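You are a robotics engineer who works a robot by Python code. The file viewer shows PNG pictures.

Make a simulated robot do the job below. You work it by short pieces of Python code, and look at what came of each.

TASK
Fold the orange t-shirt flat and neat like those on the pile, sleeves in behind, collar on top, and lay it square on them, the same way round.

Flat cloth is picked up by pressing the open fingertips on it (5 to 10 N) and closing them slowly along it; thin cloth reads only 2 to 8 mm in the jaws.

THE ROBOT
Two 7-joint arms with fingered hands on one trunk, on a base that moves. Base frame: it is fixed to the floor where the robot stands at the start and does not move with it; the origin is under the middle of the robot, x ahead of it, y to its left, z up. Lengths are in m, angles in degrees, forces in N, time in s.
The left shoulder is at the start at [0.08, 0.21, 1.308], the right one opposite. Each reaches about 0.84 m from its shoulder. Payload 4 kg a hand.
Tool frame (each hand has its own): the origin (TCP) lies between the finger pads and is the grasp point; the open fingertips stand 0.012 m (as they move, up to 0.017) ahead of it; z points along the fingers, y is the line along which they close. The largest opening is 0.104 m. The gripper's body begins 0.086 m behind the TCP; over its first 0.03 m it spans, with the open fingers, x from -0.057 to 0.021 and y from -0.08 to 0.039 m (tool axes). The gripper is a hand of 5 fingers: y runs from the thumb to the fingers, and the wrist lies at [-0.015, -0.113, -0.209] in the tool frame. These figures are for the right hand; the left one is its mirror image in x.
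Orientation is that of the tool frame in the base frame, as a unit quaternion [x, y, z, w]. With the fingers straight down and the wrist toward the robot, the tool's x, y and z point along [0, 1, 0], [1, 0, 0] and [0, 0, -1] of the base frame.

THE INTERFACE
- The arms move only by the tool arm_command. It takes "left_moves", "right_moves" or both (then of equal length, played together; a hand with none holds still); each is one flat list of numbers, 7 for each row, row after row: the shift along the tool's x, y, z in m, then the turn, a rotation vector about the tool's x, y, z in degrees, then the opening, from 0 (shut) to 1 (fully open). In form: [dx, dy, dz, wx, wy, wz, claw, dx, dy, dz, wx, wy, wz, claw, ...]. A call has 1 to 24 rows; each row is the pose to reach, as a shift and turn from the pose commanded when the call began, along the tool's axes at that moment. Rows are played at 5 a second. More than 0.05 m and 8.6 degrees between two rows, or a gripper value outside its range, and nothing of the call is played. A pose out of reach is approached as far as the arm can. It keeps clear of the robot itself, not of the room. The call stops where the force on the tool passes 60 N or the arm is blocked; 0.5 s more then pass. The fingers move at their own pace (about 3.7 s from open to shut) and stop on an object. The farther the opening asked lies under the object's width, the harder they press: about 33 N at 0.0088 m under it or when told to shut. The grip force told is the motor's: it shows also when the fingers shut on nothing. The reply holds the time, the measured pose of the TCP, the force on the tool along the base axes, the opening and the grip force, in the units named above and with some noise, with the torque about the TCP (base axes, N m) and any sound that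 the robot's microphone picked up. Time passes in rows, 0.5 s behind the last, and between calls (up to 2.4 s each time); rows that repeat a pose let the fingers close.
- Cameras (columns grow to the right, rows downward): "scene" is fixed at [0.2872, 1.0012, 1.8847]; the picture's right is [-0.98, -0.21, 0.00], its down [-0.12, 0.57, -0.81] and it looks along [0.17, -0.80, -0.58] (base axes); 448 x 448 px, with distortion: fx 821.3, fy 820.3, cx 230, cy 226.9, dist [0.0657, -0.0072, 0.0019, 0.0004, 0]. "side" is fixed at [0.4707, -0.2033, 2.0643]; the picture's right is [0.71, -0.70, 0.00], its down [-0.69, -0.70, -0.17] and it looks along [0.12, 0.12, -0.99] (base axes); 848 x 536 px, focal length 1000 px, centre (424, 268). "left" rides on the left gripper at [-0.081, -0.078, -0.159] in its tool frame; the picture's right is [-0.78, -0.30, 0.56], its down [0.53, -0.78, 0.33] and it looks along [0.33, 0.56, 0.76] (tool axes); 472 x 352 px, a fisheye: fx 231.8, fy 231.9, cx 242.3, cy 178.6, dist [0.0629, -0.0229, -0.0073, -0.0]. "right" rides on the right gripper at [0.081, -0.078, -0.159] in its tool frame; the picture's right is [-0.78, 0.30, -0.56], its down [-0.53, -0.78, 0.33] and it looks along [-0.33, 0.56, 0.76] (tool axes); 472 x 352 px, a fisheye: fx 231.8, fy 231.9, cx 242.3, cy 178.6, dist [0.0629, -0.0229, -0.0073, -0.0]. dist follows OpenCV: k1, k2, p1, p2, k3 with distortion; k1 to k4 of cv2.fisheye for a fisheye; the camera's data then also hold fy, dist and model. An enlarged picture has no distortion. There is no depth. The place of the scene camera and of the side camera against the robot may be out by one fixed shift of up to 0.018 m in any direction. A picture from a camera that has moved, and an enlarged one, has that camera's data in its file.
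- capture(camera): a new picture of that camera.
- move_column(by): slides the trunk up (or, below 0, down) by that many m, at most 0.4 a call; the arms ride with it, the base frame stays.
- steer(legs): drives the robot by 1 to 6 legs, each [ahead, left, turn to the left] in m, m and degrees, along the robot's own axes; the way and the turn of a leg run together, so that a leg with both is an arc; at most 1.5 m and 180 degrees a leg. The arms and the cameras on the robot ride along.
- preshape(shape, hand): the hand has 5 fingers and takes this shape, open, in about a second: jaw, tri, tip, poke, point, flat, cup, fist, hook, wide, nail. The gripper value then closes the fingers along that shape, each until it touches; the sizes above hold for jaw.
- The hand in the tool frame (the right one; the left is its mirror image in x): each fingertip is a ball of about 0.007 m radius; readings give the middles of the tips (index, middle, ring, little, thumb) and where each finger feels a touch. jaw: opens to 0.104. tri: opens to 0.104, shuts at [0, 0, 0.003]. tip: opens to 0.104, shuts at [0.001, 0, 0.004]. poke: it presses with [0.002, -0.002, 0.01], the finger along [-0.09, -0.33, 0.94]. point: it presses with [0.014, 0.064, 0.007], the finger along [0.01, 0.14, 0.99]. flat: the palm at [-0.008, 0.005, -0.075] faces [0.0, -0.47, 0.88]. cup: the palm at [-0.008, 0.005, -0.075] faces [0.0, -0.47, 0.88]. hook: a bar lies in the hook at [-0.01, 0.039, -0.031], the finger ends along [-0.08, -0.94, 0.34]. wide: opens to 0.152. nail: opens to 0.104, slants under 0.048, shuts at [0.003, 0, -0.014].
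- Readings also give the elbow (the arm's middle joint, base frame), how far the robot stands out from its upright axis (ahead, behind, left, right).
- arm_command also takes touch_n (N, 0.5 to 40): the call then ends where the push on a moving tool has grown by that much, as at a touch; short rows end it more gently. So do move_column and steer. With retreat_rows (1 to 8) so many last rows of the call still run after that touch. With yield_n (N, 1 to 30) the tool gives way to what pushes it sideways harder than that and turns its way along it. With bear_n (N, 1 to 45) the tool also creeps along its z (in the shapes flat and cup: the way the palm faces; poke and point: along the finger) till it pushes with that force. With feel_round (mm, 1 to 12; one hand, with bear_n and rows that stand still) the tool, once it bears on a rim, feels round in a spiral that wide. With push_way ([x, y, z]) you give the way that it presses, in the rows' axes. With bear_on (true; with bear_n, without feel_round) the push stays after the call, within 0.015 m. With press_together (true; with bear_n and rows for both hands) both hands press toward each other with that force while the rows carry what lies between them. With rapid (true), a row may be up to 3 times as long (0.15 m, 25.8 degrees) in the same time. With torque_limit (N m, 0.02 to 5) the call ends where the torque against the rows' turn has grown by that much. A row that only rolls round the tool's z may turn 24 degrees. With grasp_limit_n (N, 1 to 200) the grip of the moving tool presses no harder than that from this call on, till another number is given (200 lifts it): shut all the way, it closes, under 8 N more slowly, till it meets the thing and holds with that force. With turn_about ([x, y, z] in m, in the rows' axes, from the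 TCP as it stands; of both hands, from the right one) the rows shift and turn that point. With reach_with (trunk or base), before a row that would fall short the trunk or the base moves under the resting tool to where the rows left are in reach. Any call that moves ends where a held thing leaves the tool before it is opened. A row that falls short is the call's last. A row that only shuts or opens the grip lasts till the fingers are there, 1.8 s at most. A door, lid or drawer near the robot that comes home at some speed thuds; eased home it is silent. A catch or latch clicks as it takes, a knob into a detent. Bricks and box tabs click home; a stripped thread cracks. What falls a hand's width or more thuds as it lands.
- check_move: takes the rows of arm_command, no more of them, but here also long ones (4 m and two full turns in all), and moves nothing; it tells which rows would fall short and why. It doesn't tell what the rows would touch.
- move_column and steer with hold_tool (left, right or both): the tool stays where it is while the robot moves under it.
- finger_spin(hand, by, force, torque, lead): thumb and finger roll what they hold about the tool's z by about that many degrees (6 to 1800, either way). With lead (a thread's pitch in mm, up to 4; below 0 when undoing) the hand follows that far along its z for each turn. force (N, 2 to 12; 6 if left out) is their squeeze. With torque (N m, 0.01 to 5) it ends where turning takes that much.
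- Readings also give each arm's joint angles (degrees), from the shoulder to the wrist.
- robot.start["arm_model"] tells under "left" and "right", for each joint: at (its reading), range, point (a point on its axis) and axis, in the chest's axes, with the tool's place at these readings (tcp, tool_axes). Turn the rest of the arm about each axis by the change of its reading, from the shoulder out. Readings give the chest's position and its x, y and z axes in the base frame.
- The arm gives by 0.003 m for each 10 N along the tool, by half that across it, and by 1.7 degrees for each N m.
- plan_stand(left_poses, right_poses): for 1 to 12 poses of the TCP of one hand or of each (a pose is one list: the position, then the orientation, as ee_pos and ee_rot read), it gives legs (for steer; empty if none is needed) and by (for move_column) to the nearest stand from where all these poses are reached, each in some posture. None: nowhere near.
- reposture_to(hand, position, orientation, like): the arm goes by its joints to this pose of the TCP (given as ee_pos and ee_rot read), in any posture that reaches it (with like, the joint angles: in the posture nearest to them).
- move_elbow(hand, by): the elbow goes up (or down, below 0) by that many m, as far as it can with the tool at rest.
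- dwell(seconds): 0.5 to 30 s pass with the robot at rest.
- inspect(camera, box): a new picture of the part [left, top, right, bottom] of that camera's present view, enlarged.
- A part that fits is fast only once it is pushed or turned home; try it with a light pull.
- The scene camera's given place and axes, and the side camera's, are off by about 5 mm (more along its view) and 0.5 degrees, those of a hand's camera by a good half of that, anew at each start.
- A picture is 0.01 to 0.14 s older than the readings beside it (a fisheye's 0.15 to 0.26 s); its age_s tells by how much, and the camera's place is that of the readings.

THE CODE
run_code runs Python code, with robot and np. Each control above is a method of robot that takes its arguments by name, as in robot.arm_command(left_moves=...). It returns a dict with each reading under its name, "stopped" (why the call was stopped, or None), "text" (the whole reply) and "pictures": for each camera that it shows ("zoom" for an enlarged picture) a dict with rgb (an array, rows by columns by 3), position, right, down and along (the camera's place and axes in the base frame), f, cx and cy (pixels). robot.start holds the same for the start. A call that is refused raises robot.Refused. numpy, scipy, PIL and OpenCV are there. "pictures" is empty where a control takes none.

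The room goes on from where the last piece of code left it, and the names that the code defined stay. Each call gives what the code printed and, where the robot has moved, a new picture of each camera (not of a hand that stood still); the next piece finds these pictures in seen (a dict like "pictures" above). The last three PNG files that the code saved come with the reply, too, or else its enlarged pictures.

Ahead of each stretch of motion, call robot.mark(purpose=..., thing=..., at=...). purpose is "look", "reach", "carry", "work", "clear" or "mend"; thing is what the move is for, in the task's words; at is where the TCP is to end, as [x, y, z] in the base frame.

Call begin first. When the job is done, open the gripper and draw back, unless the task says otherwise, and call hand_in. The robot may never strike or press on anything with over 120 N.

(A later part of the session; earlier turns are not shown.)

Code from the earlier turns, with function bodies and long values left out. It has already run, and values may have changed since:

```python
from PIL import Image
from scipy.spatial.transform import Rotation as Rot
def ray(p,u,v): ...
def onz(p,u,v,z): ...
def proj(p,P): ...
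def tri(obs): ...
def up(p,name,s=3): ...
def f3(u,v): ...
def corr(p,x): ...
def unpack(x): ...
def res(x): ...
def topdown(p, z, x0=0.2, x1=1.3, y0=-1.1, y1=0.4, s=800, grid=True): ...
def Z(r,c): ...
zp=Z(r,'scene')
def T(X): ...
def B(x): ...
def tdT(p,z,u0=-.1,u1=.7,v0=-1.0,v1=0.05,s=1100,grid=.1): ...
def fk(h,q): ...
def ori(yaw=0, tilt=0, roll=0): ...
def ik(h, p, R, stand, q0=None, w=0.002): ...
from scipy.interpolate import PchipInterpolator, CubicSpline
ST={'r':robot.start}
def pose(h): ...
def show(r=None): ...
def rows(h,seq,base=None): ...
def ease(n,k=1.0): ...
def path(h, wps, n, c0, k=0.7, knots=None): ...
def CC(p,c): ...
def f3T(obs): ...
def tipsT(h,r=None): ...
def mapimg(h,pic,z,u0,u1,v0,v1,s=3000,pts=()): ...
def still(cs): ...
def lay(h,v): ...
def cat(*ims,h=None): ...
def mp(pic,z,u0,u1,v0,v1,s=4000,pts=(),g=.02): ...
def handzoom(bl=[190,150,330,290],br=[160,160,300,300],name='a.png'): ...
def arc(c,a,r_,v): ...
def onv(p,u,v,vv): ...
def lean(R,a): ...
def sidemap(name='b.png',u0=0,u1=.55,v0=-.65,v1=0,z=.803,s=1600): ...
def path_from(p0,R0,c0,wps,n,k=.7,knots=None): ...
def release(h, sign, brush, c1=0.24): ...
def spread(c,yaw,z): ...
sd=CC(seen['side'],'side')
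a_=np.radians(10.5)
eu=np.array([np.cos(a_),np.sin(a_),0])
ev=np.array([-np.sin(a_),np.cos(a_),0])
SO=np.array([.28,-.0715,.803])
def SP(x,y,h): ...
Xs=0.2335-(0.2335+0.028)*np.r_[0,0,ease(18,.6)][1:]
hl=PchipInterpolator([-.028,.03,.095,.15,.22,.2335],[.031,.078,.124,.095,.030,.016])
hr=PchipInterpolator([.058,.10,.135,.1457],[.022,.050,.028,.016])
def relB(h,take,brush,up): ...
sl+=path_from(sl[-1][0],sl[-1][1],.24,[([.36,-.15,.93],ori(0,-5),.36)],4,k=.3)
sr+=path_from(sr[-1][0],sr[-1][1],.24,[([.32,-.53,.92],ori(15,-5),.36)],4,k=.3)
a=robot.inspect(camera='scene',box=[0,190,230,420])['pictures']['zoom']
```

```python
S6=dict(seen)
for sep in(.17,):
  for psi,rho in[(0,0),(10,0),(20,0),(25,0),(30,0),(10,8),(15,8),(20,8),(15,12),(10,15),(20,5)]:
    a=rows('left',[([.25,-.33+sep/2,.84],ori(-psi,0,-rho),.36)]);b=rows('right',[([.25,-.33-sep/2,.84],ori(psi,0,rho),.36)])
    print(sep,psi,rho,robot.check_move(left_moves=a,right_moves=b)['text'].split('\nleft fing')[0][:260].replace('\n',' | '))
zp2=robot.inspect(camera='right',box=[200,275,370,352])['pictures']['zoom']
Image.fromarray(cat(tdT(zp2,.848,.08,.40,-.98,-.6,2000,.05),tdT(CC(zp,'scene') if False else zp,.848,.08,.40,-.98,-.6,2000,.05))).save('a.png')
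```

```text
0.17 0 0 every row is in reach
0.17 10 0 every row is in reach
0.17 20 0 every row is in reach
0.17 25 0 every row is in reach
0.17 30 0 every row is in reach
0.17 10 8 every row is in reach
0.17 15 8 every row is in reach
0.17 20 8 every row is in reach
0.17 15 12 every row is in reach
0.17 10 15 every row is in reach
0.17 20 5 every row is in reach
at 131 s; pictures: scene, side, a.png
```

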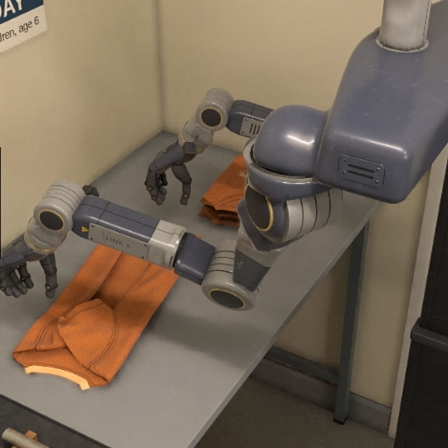

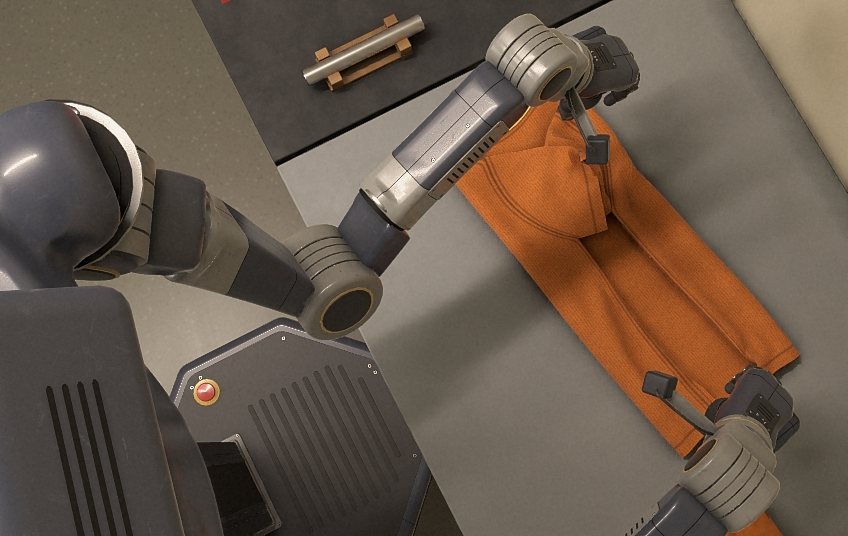

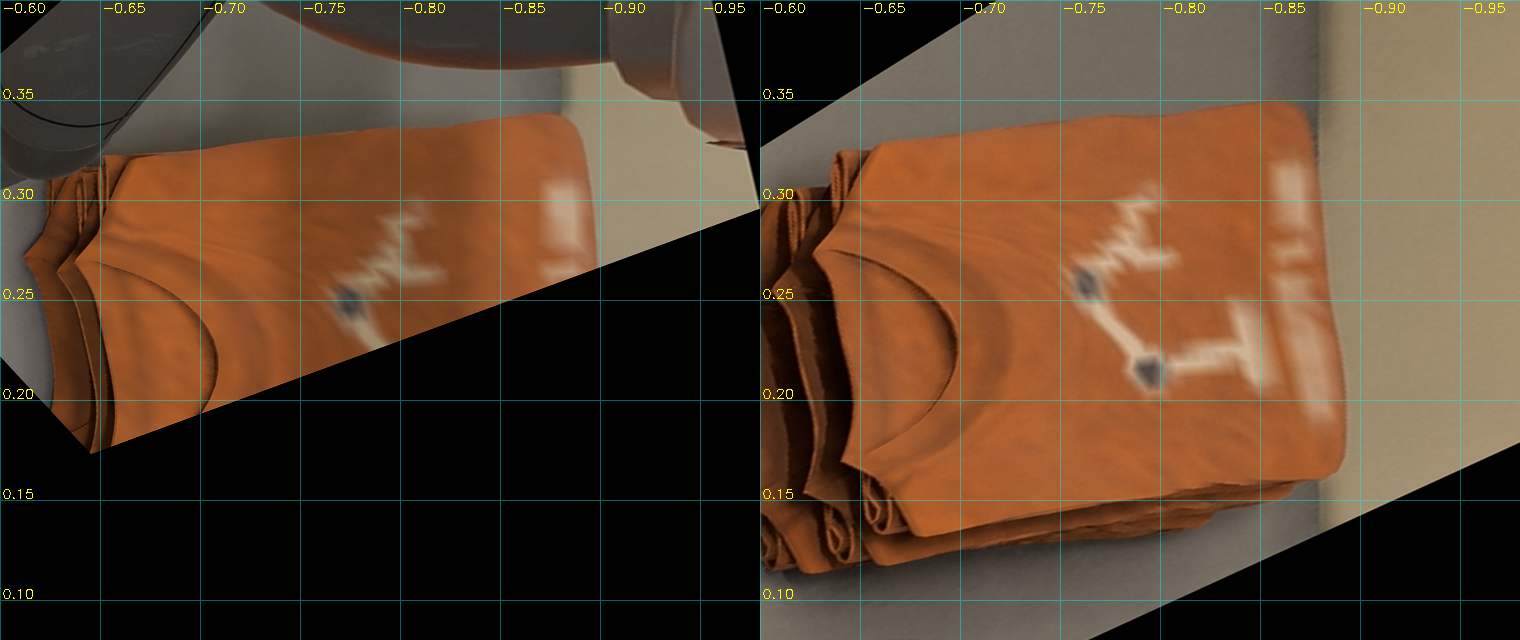

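```python
def Rz(a):return Rot.from_euler('z',a,degrees=True).as_matrix()
def pairpose(h,c,head,tilt,sep=.17,psi=8,rho=8):
    s=1 if h=='left' else -1
    R=Rz(head)@lean(ori(-s*psi,0,-s*rho),tilt)
    return np.array(c)+Rz(head)@np.array([0,s*sep/2,0]),R
for bu in(-.16,):
  st=(bu,-.329,0,1.307)
  for h in('left','right'):
    q=ST['r'][h+'_joint angles'];print(h)
    seq=[]
    for f in(0,.5,1):
        c=np.array([.333,-.318])*(1-f)+np.array([.2775,-.33])*f;ang=10.5-100.5*f
        off=Rz(ang)@np.array([.015 if h=='left' else 0,.1375 if h=='left' else -.1375,0])
        seq.append((np.r_[c,.815]+off,ori(ang+(0 if h=='left' else 102),0)))
    for u,z,t in[(.045,.815,0),(.16,.93,5),(.27,1.04,5),(.38,.93,-5),(.485,.83,-12),(.49,.82,-5),(.38,.95,10),(.28,1.09,25)]:seq.append(pairpose(h,[u,-.33,z],0,t))
    for p,R in seq:
        q,e,el=ik(h,p,R,st,q);print('  ',p.round(2),q.round(0),round(e,4),el.round(2))
for st in[(-.16,-.329,-50,1.307),(-.18,-.40,-55,1.307),(-.2,-.42,-45,1.307)]:
  print(st)
  for h in('left','right'):
    q=[-40,25,50,110,-10,-70,-15] if h=='left' else [40,25,-50,110,10,-70,15]
    for c,t in[([.265,-.88,1.11],25),([.25,-.78,.99],25),([.235,-.68,.88],25)]:
        p,R=pairpose(h,c,-82,t);q,e,el=ik(h,p,R,st,q);print('  ',h,p.round(2),q.round(0),round(e,4),el.round(2))
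```

```text
left
   [ 0.32 -0.18  0.82] [-46.   4.  35.  86. -18. -55.  26.] 0.0 [-0.09 -0.13  1.01]
   [ 0.4  -0.23  0.82] [-21.  27.  30.  61.  16. -60. -53.] 0.0 [ 0.03 -0.17  1.03]
   [ 0.42 -0.34  0.82] [-14.  58.  27.   8.  16. -64. -98.] 0.0 [ 0.15 -0.19  1.13]
   [ 0.04 -0.24  0.82] [ 34. -60. -16. 113.  27. -31. -54.] 0.0 [-0.31 -0.26  1.17]
   [ 0.16 -0.24  0.93] [ 57. -54. -42. 128.   1. -54. -44.] 0.0 [-0.23 -0.32  1.14]
   [ 0.27 -0.24  1.04] [ 97. -63. -84. 124. -29. -76. -47.] 0.0 [-0.07 -0.39  1.17]
   [ 0.38 -0.24  0.93] [104. -43. -90.  96. -22. -59. -26.] 0.4766 [-0.05 -0.32  1.09]
   [ 0.48 -0.24  0.83] [104. -34. -90.  78. -19. -34. -16.] 1.3459 [-0.06 -0.28  1.06]
   [ 0.49 -0.24  0.82] [104. -32. -90.  76. -14. -28. -19.] 1.2498 [-0.06 -0.28  1.05]
   [ 0.38 -0.24  0.95] [104. -39. -90.  99. -10. -55. -33.] 0.1577 [-0.06 -0.31  1.07]
   [ 0.28 -0.24  1.09] [ 81. -42. -83. 132. -11. -66. -34.] 0.0 [-0.13 -0.32  1.09]
right
   [ 0.36 -0.45  0.82] [  12.   49.  -41.   28.   67.  -85. -113.] 0.0 [ 0.13 -0.6   1.1 ]
   [ 0.22 -0.43  0.82] [ 26.  -4. -25.  93.  32. -74. -69.] 0.0 [-0.12 -0.53  1.01]
   [ 0.14 -0.33  0.82] [ 64. -63. -41. 101.  -8. -25. -55.] 0.0 [-0.21 -0.3   1.18]
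   [ 0.04 -0.42  0.82] [ 34. -60. -15. 114.  28. -31. -55.] 0.0 [-0.31 -0.39  1.17]
   [ 0.16 -0.42  0.93] [ 57. -54. -41. 128.   2. -55. -44.] 0.0 [-0.23 -0.34  1.14]
   [ 0.27 -0.42  1.04] [ 98. -63. -84. 124. -29. -77. -47.] 0.0 [-0.06 -0.27  1.17]
   [ 0.38 -0.42  0.93] [104. -42. -90.  97. -21. -59. -26.] 0.4852 [-0.05 -0.34  1.08]
   [ 0.48 -0.42  0.83] [104. -33. -90.  79. -18. -34. -16.] 1.3502 [-0.06 -0.37  1.06]
   [ 0.49 -0.42  0.82] [104. -31. -90.  76. -14. -28. -19.] 1.2538 [-0.06 -0.38  1.05]
   [ 0.38 -0.42  0.95] [104. -38. -90.  99.  -9. -55. -33.] 0.1667 [-0.06 -0.35  1.07]
   [ 0.28 -0.42  1.09] [ 82. -41. -83. 133. -10. -67. -34.] 0.0 [-0.13 -0.34  1.08]
(-0.16, -0.329, -50, 1.307)
   left [ 0.35 -0.87  1.11] [-17.  68.  45.  44.  12. -67. -59.] 0.0 [ 0.14 -0.51  1.18]
   left [ 0.33 -0.77  0.99] [-23.  45.  52.  64.  24. -73. -70.] 0.0 [ 0.1  -0.45  1.09]
   left [ 0.32 -0.67  0.88] [-25.  27.  61.  69.  39. -73. -84.] 0.0 [ 0.07 -0.38  1.04]
   right [ 0.18 -0.89  1.11] [  7.  49. -46.  84. -16. -84.  59.] 0.0 [-0.16 -0.71  1.1 ]
   right [ 0.17 -0.79  0.99] [  5.  30. -57.  88. -33. -82.  74.] 0.0 [-0.2  -0.65  1.04]
   right [ 0.15 -0.69  0.88] [ -3.  19. -64.  78. -45. -83.  95.] 0.0 [-0.22 -0.6   1.02]
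(-0.18, -0.4, -55, 1.307)
   left [ 0.35 -0.87  1.11] [-12.  59.  46.  65.  17. -83. -60.] 0.0 [ 0.12 -0.58  1.14]
   left [ 0.33 -0.77  0.99] [-15.  37.  55.  78.  30. -85. -72.] 0.0 [ 0.08 -0.51  1.06]
   left [ 0.32 -0.67  0.88] [-15.  20.  64.  76.  44. -85. -87.] 0.0 [ 0.05 -0.44  1.02]
   right [ 0.18 -0.89  1.11] [ -7.  52. -49.  81. -18. -90.  66.] 0.0 [-0.17 -0.76  1.11]
   right [ 0.17 -0.79  0.99] [-12.  36. -58.  82. -31. -91.  83.] 0.0 [-0.2  -0.71  1.06]
   right [ 0.15 -0.69  0.88] [-26.  29. -62.  68. -36. -93. 104.] 0.0 [-0.2  -0.66  1.04]
(-0.2, -0.42, -45, 1.307)
   left [ 0.35 -0.87  1.11] [-16.  64.  45.  53.  16. -79. -63.] 0.0 [ 0.12 -0.56  1.16]
   left [ 0.33 -0.77  0.99] [-18.  44.  53.  68.  27. -84. -75.] 0.0 [ 0.08 -0.51  1.08]
   left [ 0.32 -0.67  0.88] [-16.  28.  61.  68.  38. -85. -91.] 0.0 [ 0.05 -0.45  1.04]
   right [ 0.18 -0.89  1.11] [  0.  48. -48.  88. -22. -96.  66.] 0.0 [-0.15 -0.79  1.1 ]
   right [ 0.17 -0.79  0.99] [ -6.  33. -58.  85. -34. -96.  84.] 0.0 [-0.18 -0.73  1.05]
   right [ 0.15 -0.69  0.88] [-22.  27. -61.  69. -37. -98. 106.] 0.0 [-0.18 -0.69  1.04]
at 131 s; pictures: none, as the robot has not moved
```

```python
def spinpose(h,f):
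    c=np.array([.333,-.318])*(1-f)+np.array([.272,-.33])*f;ang=10.5-100.5*f
    off=Rz(ang)@np.array([.012 if h=='left' else 0,(.1375+.002*f) if h=='left' else -.1275,0])
    return np.r_[c,.815]+off,ori(ang+(32 if h=='left' else 85),0)
for du in(0,.025,.045):
    sq={}
    for h in('left','right'):
        seq=[spinpose(h,f) for f in(0,.25,.5,.75,1)]
        seq+=[(seq[-1][0]+[0,0,.06],seq[-1][1])]
        seq+=[pairpose(h,[u,-.33,z],0,t) for u,z,t in[(.05,.87,0),(.04,.815,0),(.15,.92,5),(.265,1.03,5),(.38,.93,-3),(.48,.83,-10),(.485,.82,-4),(.38,.95,10),(.28,1.09,25)]]
        sq[h]=rows(h,[(p-[du,0,0],R,.3) for p,R in seq])
    print(du,robot.check_move(left_moves=sq['left'],right_moves=sq['right'])['text'].split('\nleft fing')[0])
```

```text
0 left hand would fall short: row 12, 13 (row 12: joint 4 at its end (1 is at the shoulder); short by 0.017 m and 1.0 degrees; another posture of the arm reaches the last pose; with reach_with the robot looks for a place from which the rows are in reach)
right hand would fall short: row 12, 13 (row 12: joint 4 at its end (1 is at the shoulder); short by 0.02 m and 1.0 degrees; another posture of the arm reaches the last pose; with reach_with the robot looks for a place from which the rows are in reach)
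0.025 every row is in reach
0.045 every row is in reach
at 131 s; pictures: scene, side
```

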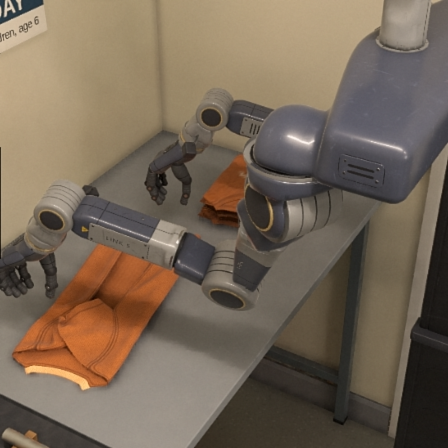

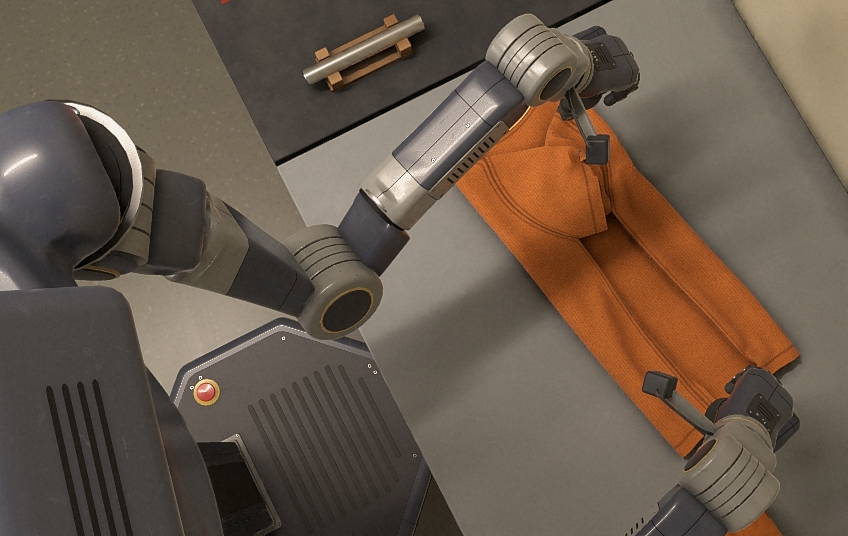

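```python
robot.mark(purpose='reach',thing='orange t-shirt, folded strip',at=list(map(float,B([.40,-.15,.93]))))
r=show(robot.steer(legs=[[0.045,0,0.2]]))
def spinpose(h,f,z=.815):
    c=np.array([.333,-.318])*(1-f)+np.array([.272,-.33])*f;ang=10.5-100.5*f
    off=Rz(ang)@np.array([.012 if h=='left' else 0,(.130+.002*f) if h=='left' else -.1275,0])
    return np.r_[c,z]+off,ori(ang+(32 if h=='left' else 85),1.3),.45
eL=spinpose('left',0,.826);eR=spinpose('right',0,.823)
sl=path('left',[(eL[0]+[.005,.003,.04],ori(36,0),.45),eL],13,.36,k=.5,knots=[0,.72,1])
sr=path('right',[(eR[0]+[0,-.008,.04],ori(80,0),.45),eR],13,.36,k=.4,knots=[0,.75,1])
print(robot.check_move(left_moves=rows('left',sl),right_moves=rows('right',sr))['text'])
robot.mark(purpose='reach',thing='orange t-shirt, folded strip',at=list(map(float,B(eL[0]))))
r=show(robot.arm_command(left_moves=rows('left',sl),right_moves=rows('right',sr)))
r=show(robot.arm_command(left_moves=still([.45]*5),right_moves=still([.45]*5),bear_n=5))
zl5,zr5=handzoom([150,90,410,350],[90,100,330,340])
```

```text
t 132.7 stopped None base [-0.187 -0.331] 0.0 chest z 1.3079
left [ 0.405  -0.1477  0.9297] y [ 1.    0.01 -0.09] z [-0.09 -0.   -1.  ] F [ 1.5 -1.1 -1.9] w 0.0378 grip 0.1 q [-29.7, 36.3, 44.9, 78.5, -17.1, -73.4, -15.2] elb [ 0.03 -0.22  1.06]
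right [ 0.3664 -0.5274  0.9196] y [ 0.96  0.26 -0.09] z [-0.09 -0.03 -1.  ] F [-1.4 -1.   0.5] w 0.0367 grip 0.0 q [41.4, 34.6, -57.4, 84.7, 27.6, -71.3, 2.9] elb [ 0.   -0.66  1.06]
every row is in reach
left fingertips at the last pose, as now bent (base frame): [[0.86, -0.065, 0.823], [0.853, -0.049, 0.823], [0.846, -0.034, 0.827], [0.841, -0.021, 0.839], [0.809, -0.081, 0.823]]
right fingertips at the last pose, as now bent (base frame): [[0.793, -0.298, 0.82], [0.81, -0.301, 0.82], [0.825, -0.305, 0.824], [0.841, -0.306, 0.836], [0.788, -0.35, 0.82]]
t 135.7 stopped None base [-0.187 -0.331] 0.0 chest z 1.3084
left [ 0.3203 -0.1885  0.8268] y [0.74 0.67 0.02] z [ 0.02  0.02 -1.  ] F [ 3.4  0.  -0.8] w 0.0466 grip 0.0 q [-57.4, 17.8, 47.0, 76.9, -45.9, -68.2, 61.4] elb [-0.07 -0.2   1.02]
right [ 0.3565 -0.443   0.8236] y [-0.09  1.    0.02] z [-0.    0.02 -1.  ] F [-0.3 -1.5 -0.2] w 0.0456 grip 0.1 q [18.6, 48.9, -55.6, 35.7, 80.5, -73.2, -95.8] elb [ 0.1  -0.63  1.1 ]
t 137.2 stopped None base [-0.187 -0.331] 0.0 chest z 1.3085
left [ 0.3202 -0.188   0.8171] y [0.74 0.67 0.02] z [ 0.02  0.02 -1.  ] F [ 2.2 -0.6  5.2] w 0.0464 grip 0.1 q [-56.9, 17.6, 46.9, 75.1, -46.1, -66.5, 62.5] elb [-0.07 -0.2   1.02]
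right [ 0.3555 -0.4431  0.8151] y [-0.09  1.    0.02] z [-0.    0.02 -1.  ] F [-1.2 -1.5 -0.3] w 0.0457 grip 0.1 q [17.6, 48.8, -55.2, 33.5, 80.7, -72.3, -97.3] elb [ 0.1  -0.63  1.1 ]
at 137 s; pictures: scene, right, left, side, a.png
```

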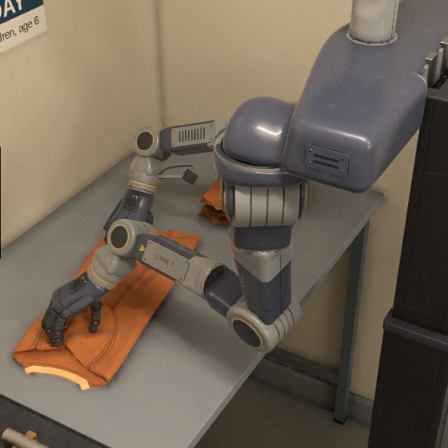

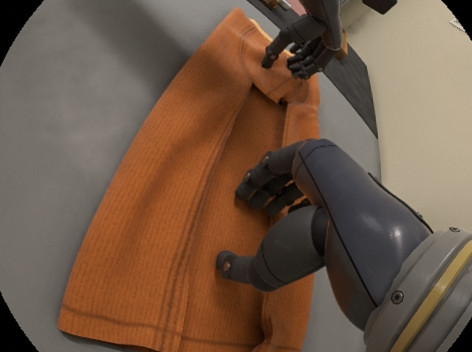

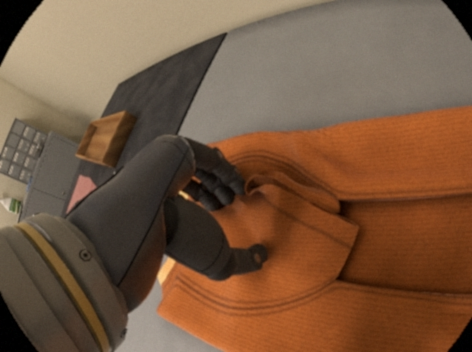

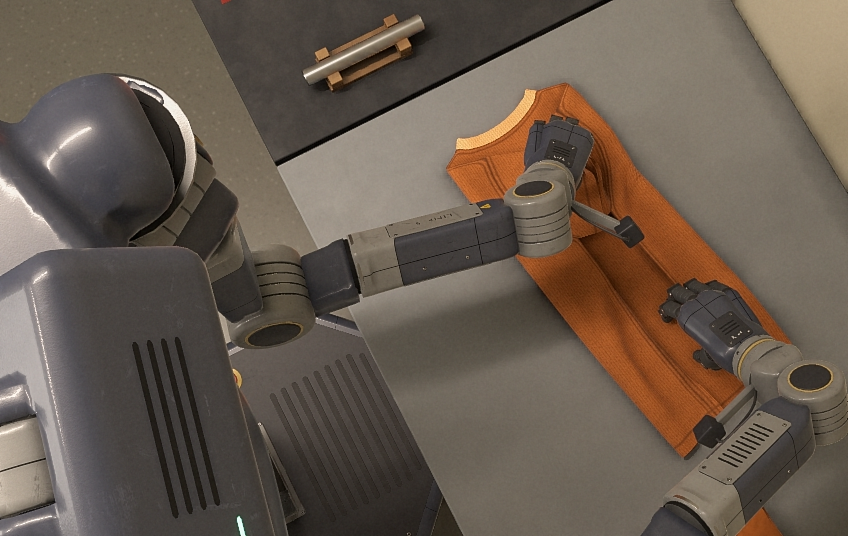

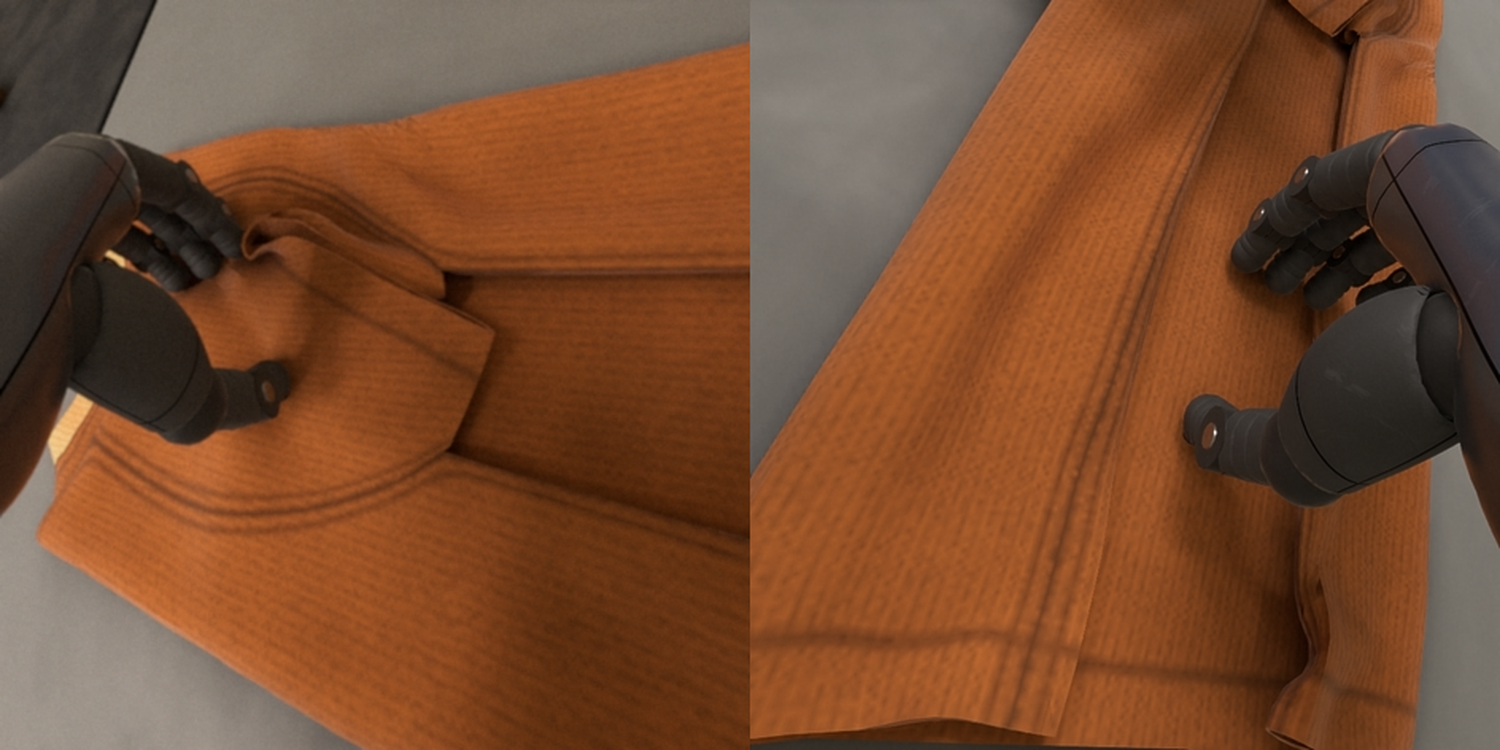

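```python
def spinrows(h,f0,fs):
    b=spinpose(h,f0);return rows(h,[spinpose(h,f) for f in fs],base=(b[0],b[1]))
fs=[0,0]+list(.35*ease(7,.5))
robot.mark(purpose='work',thing='orange t-shirt, turn the strip collar away',at=list(map(float,B(spinpose('left',.35)[0]))))
r=show(robot.arm_command(left_moves=spinrows('left',0,fs),right_moves=spinrows('right',0,fs),bear_n=5))
sidemap('b.png',0,.6,-.65,-.02,s=1600)
```

```text
t 139.7 stopped None base [-0.187 -0.331] 0.0 chest z 1.3084
left [ 0.3763 -0.2085  0.8161] y [0.99 0.13 0.02] z [ 0.02 -0.   -1.  ] F [1.  2.  5.8] w 0.0352 grip 1.2 q [-41.9, 21.1, 42.0, 70.2, -22.1, -48.9, 13.4] elb [-0.04 -0.2   1.02]
right [ 0.2588 -0.438   0.814 ] y [0.49 0.87 0.02] z [ 0.01  0.02 -1.  ] F [ 2.3 -1.3  4.7] w 0.0473 grip 0.0 q [52.8, 13.3, -63.8, 81.6, 43.8, -64.6, -58.7] elb [-0.08 -0.6   1.01]
at 140 s; pictures: scene, right, left, side, b.png
```

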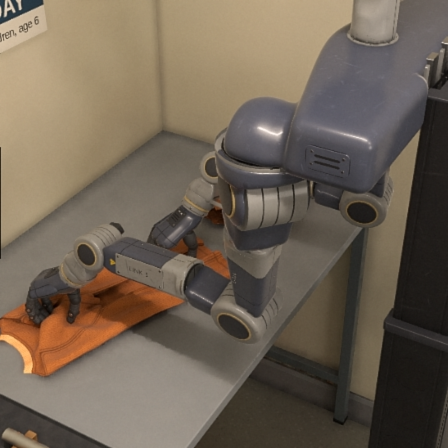

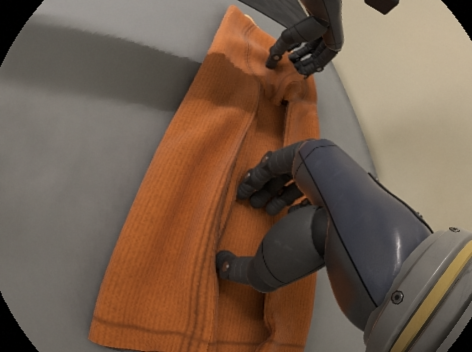

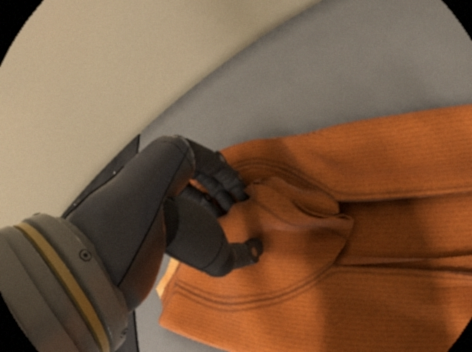

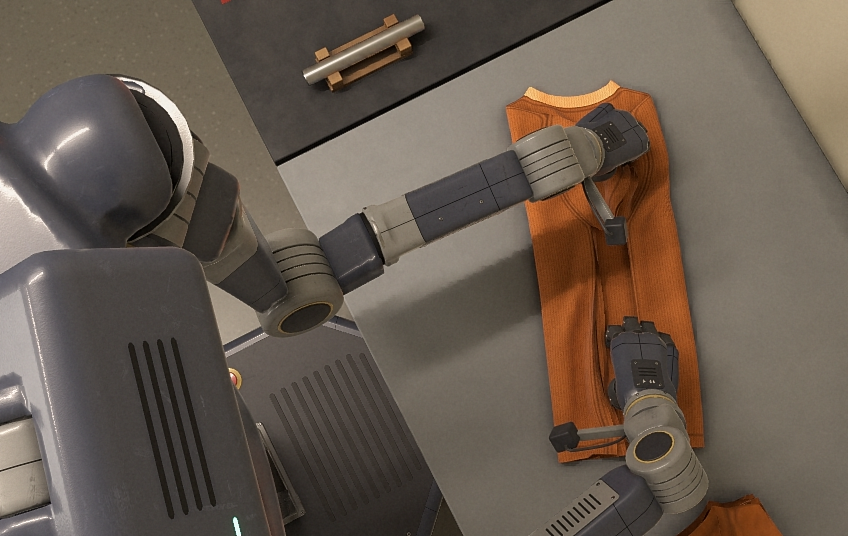

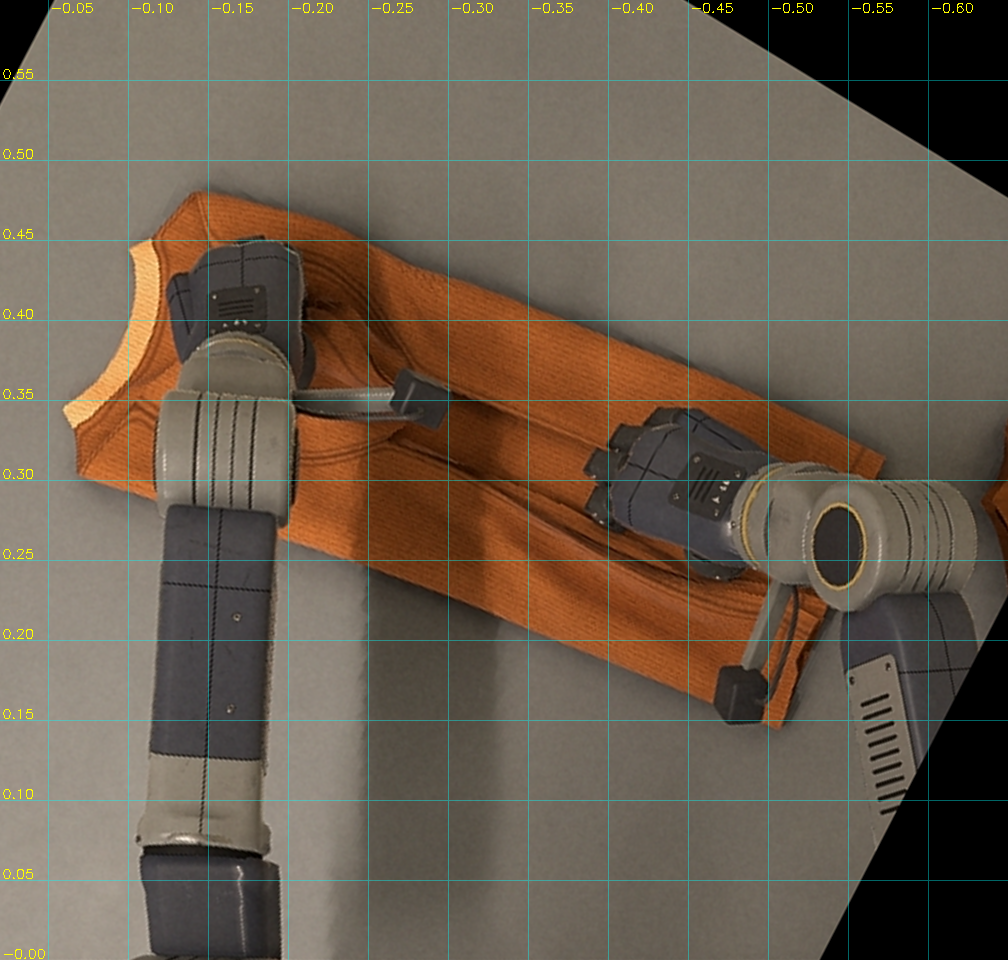

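```python
zl5,zr5=handzoom([150,90,410,350],[70,90,330,350])
a=robot.inspect(camera='scene',box=[0,200,240,400])['pictures']['zoom'];Image.fromarray(a['rgb']).resize((896,896),Image.LANCZOS).save('c.png')
print(r['left_fingertips'],r['right_fingertips'])
```

```text
[[-0.0061, 0.0231, 0.0032], [0.0109, 0.0244, 0.0032], [0.0277, 0.0189, 0.0004], [0.0428, 0.0211, -0.0124], [0.0019, -0.0247, 0.0032]] [[0.0065, 0.0301, 0.0038], [-0.0111, 0.0315, 0.0042], [-0.0276, 0.0311, 0.0], [-0.0431, 0.0315, -0.0125], [0.0009, -0.031, 0.003]]
at 140 s; pictures: a.png, c.png
```

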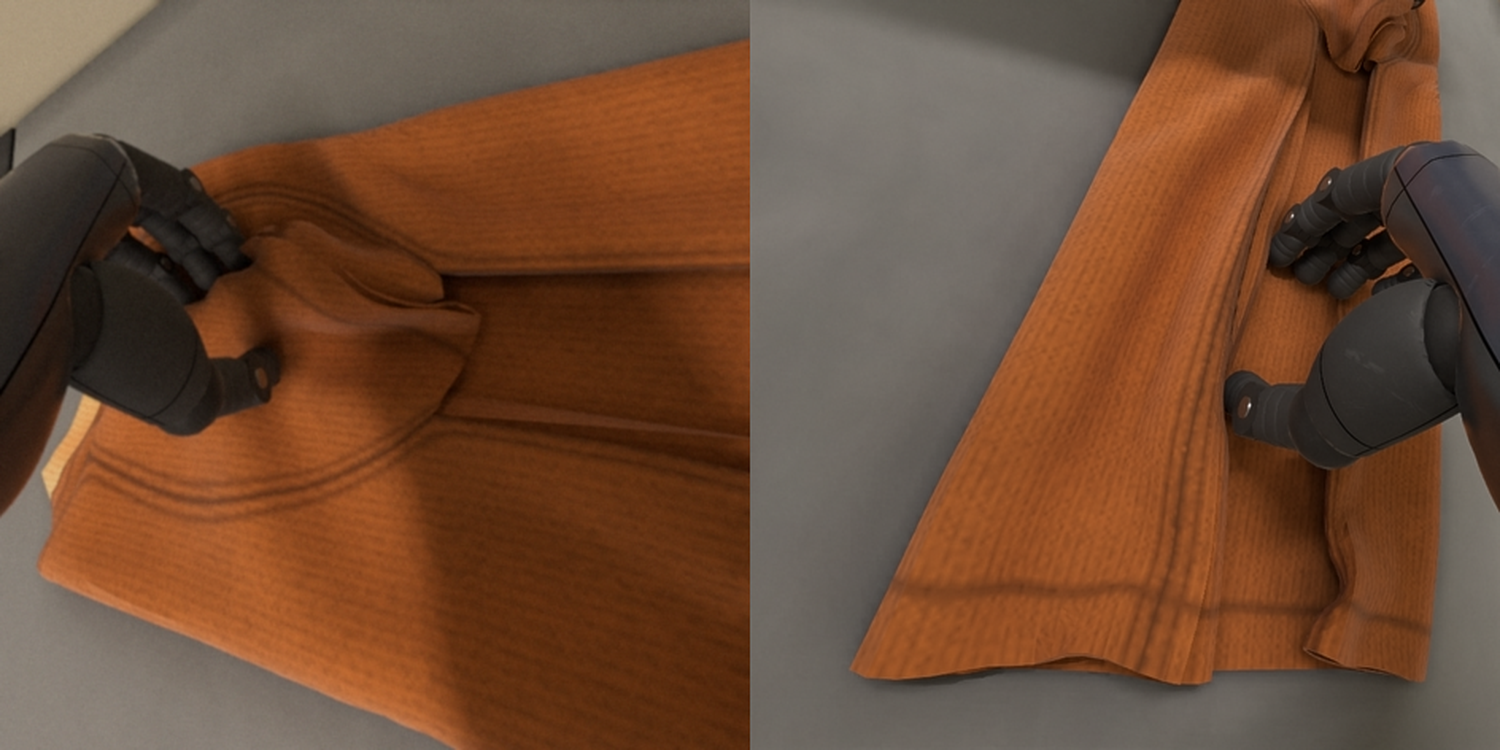

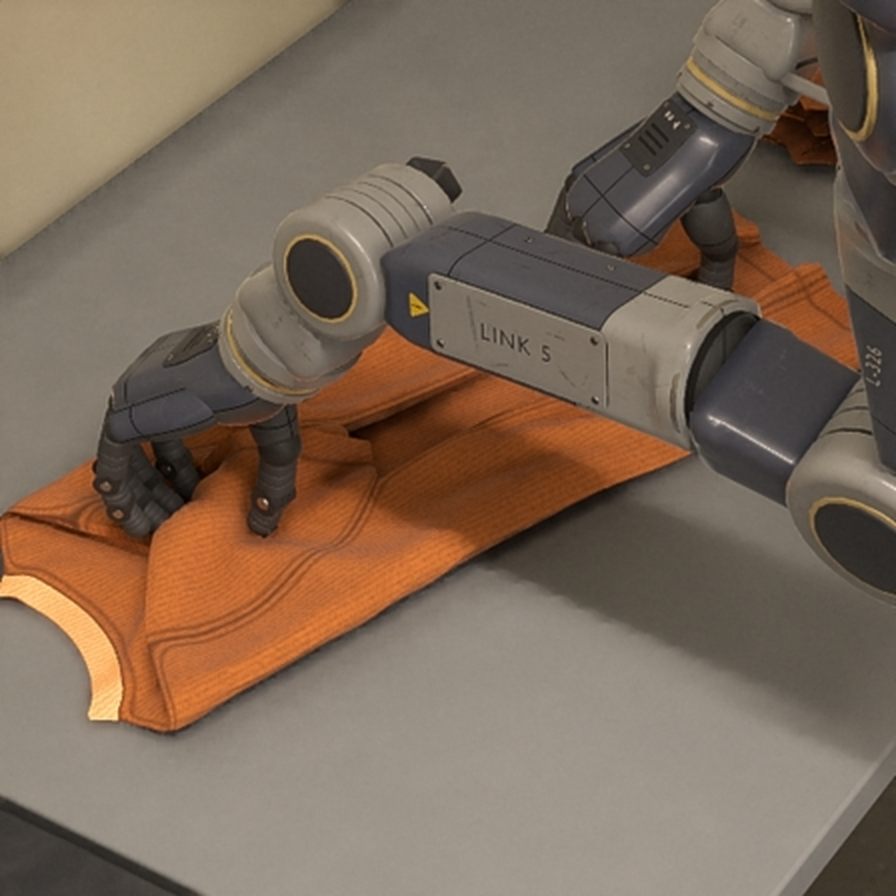

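```python
cmdL=spinpose('left',.35);cmdR=spinpose('right',.35)
pR0=np.array([.1995,-.426,.819]);RR0=ori(64.5,1.3)
p,_=pose('right')
s=path_from(p-[0,0,.0015],cmdR[1],.45,[(p+[-.004,0,.022],cmdR[1],.45),([.225,-.432,.845],ori(63,1.3),.45),(pR0+[0,0,.014],RR0,.45),(pR0,RR0,.45)],8,k=.4)
robot.mark(purpose='mend',thing='orange t-shirt, leading edge of the strip',at=list(map(float,B(pR0))))
r=show(robot.arm_command(right_moves=rows('right',s,base=(p-[0,0,.0015],cmdR[1]))))
pL0=pose('left')[0];pR0=pose('right')[0]
pL1=np.array([.4045,-.346,pL0[2]]);pR1=np.array([.127,-.279,pR0[2]])
m0=(pL0+pR0)/2;m1=(pL1+pR1)/2;dA=-61.5
def sp2(h,f):
    a,b,R=(pL0,pL1,cmdL[1]) if h=='left' else (pR0,pR1,RR0)
    o0=a-m0;o1=Rz(-dA)@(b-m1);g=min(1,f*3)
    return m0*(1-f)+m1*f+Rz(dA*f)@(o0*(1-g)+o1*g),Rz(dA*f)@R,(.45+.04*g if h=='left' else .45)
fs=[0,0,0]+list(ease(14,.5))
mvL=rows('left',[sp2('left',f) for f in fs],base=(pL0,cmdL[1]));mvR=rows('right',[sp2('right',f) for f in fs],base=(pR0,RR0))
print(robot.check_move(left_moves=mvL,right_moves=mvR)['text'].split('\nleft fing')[0])
print([round(float(np.linalg.norm(sp2('left',f)[0]-sp2('right',f)[0])),4) for f in(0,.3,1)])
robot.mark(purpose='work',thing='orange t-shirt, turn the strip collar away',at=list(map(float,B(pL1))))
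r=show(robot.arm_command(left_moves=mvL,right_moves=mvR,bear_n=5))
sidemap('b.png',0,.6,-.65,-.02,s=1600)
zl5,zr5=handzoom([150,60,440,350],[70,60,360,350])
```

```text
t 142.0 stopped None base [-0.187 -0.331] 0.0 chest z 1.3084
left [ 0.3765 -0.2084  0.8159] y [0.99 0.13 0.02] z [ 0.02 -0.   -1.  ] F [1.6 1.9 4.9] w 0.0362 grip 0.8 q [-42.0, 21.1, 42.1, 70.2, -22.1, -48.8, 13.5] elb [-0.04 -0.2   1.02]
right [ 0.1981 -0.4249  0.8177] y [0.43 0.9  0.02] z [ 0.02  0.02 -1.  ] F [ 0.5 -0.7  1. ] w 0.0457 grip 0.2 q [63.0, -6.5, -58.8, 92.1, 30.9, -75.7, -74.1] elb [-0.14 -0.51  1.01]
every row is in reach
[0.2805, 0.285, 0.2855]
t 144.5 stopped stopped in row 10 (right hand): the arm was blocked (forearm on the robot's body); the commanded pose is now the measured one base [-0.187 -0.331] 0.0 chest z 1.309
left [ 0.408  -0.2483  0.8163] y [ 0.98 -0.21  0.  ] z [ 0. -0. -1.] F [ 3.6 -3.3  3.1] w 0.0413 grip 11.7 q [-33.0, 27.9, 36.0, 61.0, -7.6, -47.6, -13.7] elb [-0.01 -0.2   1.04]
right [ 0.1622 -0.3895  0.8164] y [0.7  0.71 0.02] z [ 0.03  0.   -1.  ] F [-0.5 -0.4  3.2] w 0.0471 grip 0.2 q [58.8, -31.7, -46.4, 101.8, 13.3, -61.5, -71.2] elb [-0.21 -0.41  1.06]
at 145 s; hardest press of base, trunk or arm so far: 49 N; pictures: scene, right, left, side, b.png, a.png
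```

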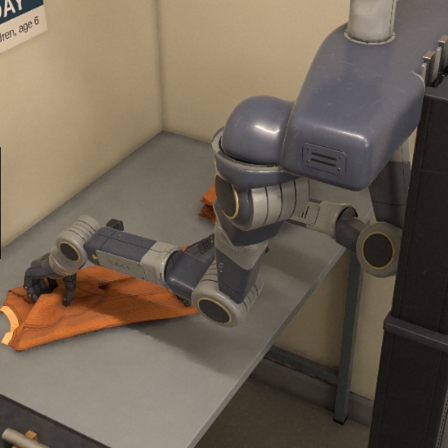

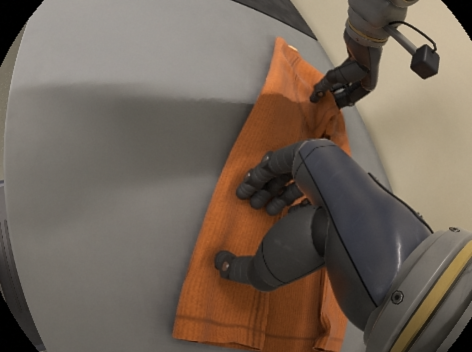

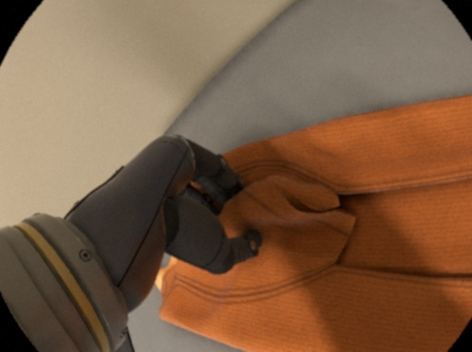

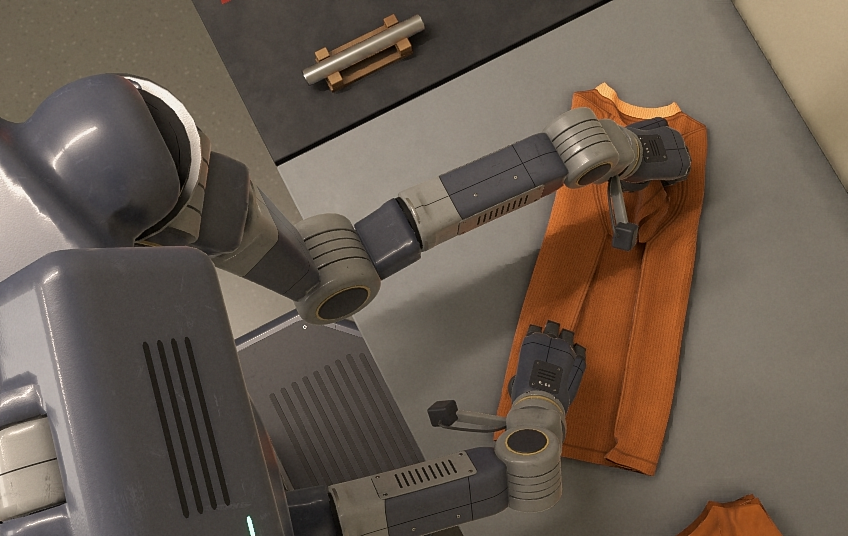

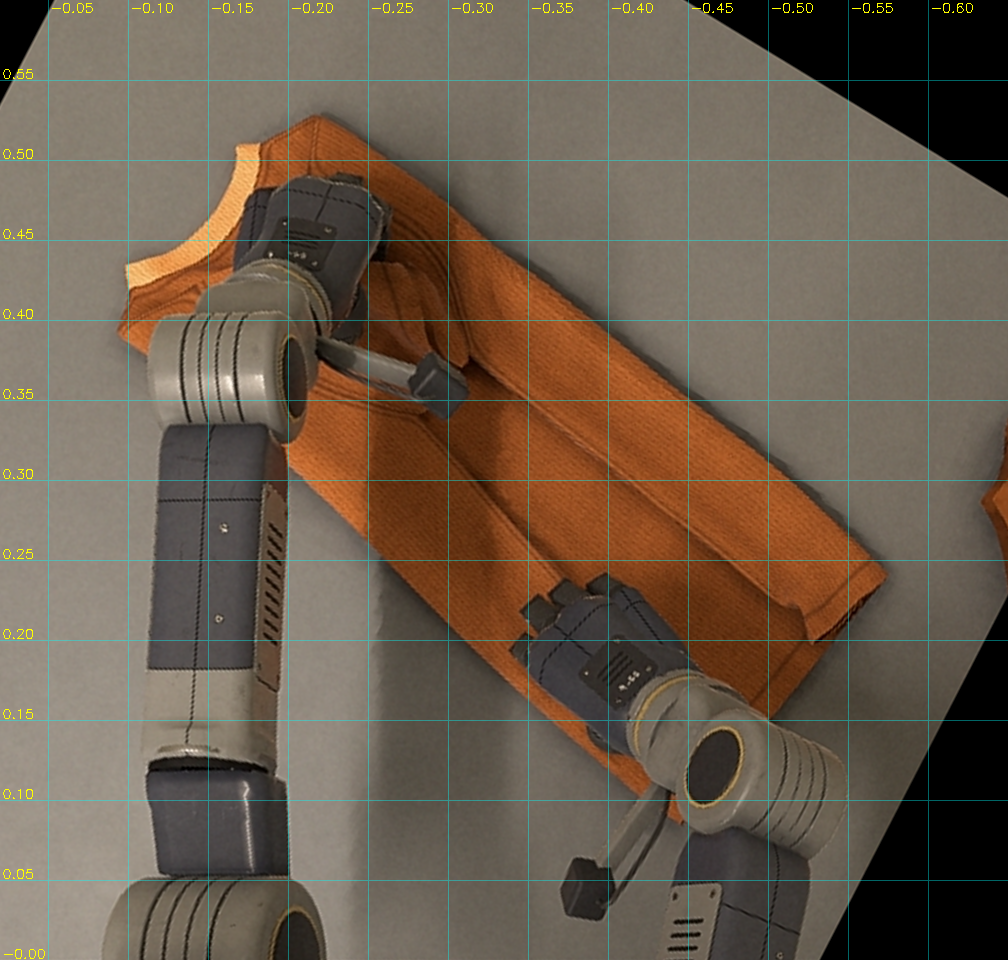

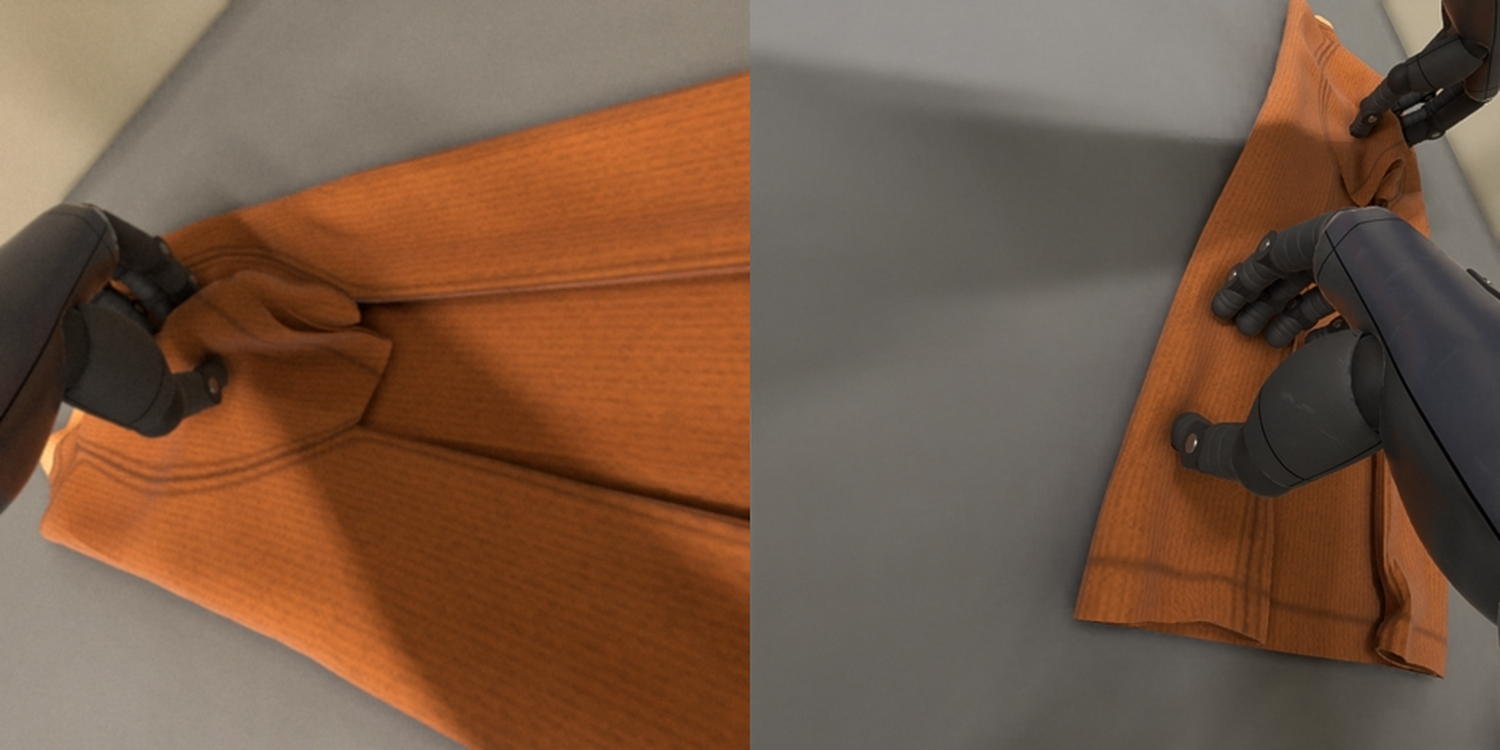

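```python
p,R=pose('right')
s=path('right',[(p+[.003,-.002,.025],R,.45),([.20,-.46,.89],ori(36,0),.42),([.215,-.55,.92],ori(22,0),.38)],8,.45,k=.5)
print(robot.check_move(right_moves=rows('right',s))['text'].split('\nright fing')[0])
robot.mark(purpose='mend',thing='right arm, away from the body',at=list(map(float,B(s[-1][0]))))
r=show(robot.arm_command(right_moves=rows('right',s)))
pL0,RL0=pose('left')
piv=np.array([.227,-.414,pL0[2]]);pL1=np.array([.455,-.3726,pL0[2]]);dA=-35
def sp3(f):
    e=pL1-(piv+Rz(dA)@(pL0-piv))
    return piv+Rz(dA*f)@(pL0-piv)+e*f,Rz(dA*f)@RL0,.5+.06*min(1,f*4)
mvL=rows('left',[sp3(f) for f in [0]+list(ease(10,.5))])
print(robot.check_move(left_moves=mvL)['text'].split('\nleft fing')[0])
```

```text
every row is in reach
t 148.0 stopped None base [-0.187 -0.331] 0.0 chest z 1.3084
left [ 0.4058 -0.2469  0.8176] y [ 0.98 -0.21  0.01] z [ 0.01 -0.   -1.  ] F [ 4.7 -1.4  0.1] w 0.025 grip 0.8 q [-33.2, 27.5, 36.0, 61.6, -7.3, -47.5, -13.9] elb [-0.01 -0.2   1.03]
right [ 0.2119 -0.549   0.9198] y [0.93 0.37 0.  ] z [ 0.  0. -1.] F [-1.3 -0.6  0.7] w 0.0399 grip 0.1 q [78.7, -12.3, -55.2, 115.4, 17.1, -82.6, -46.7] elb [-0.14 -0.47  1.02]
every row is in reach
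at 148 s; hardest press of base, trunk or arm so far: 53 N; pictures: scene, right, left, side
```

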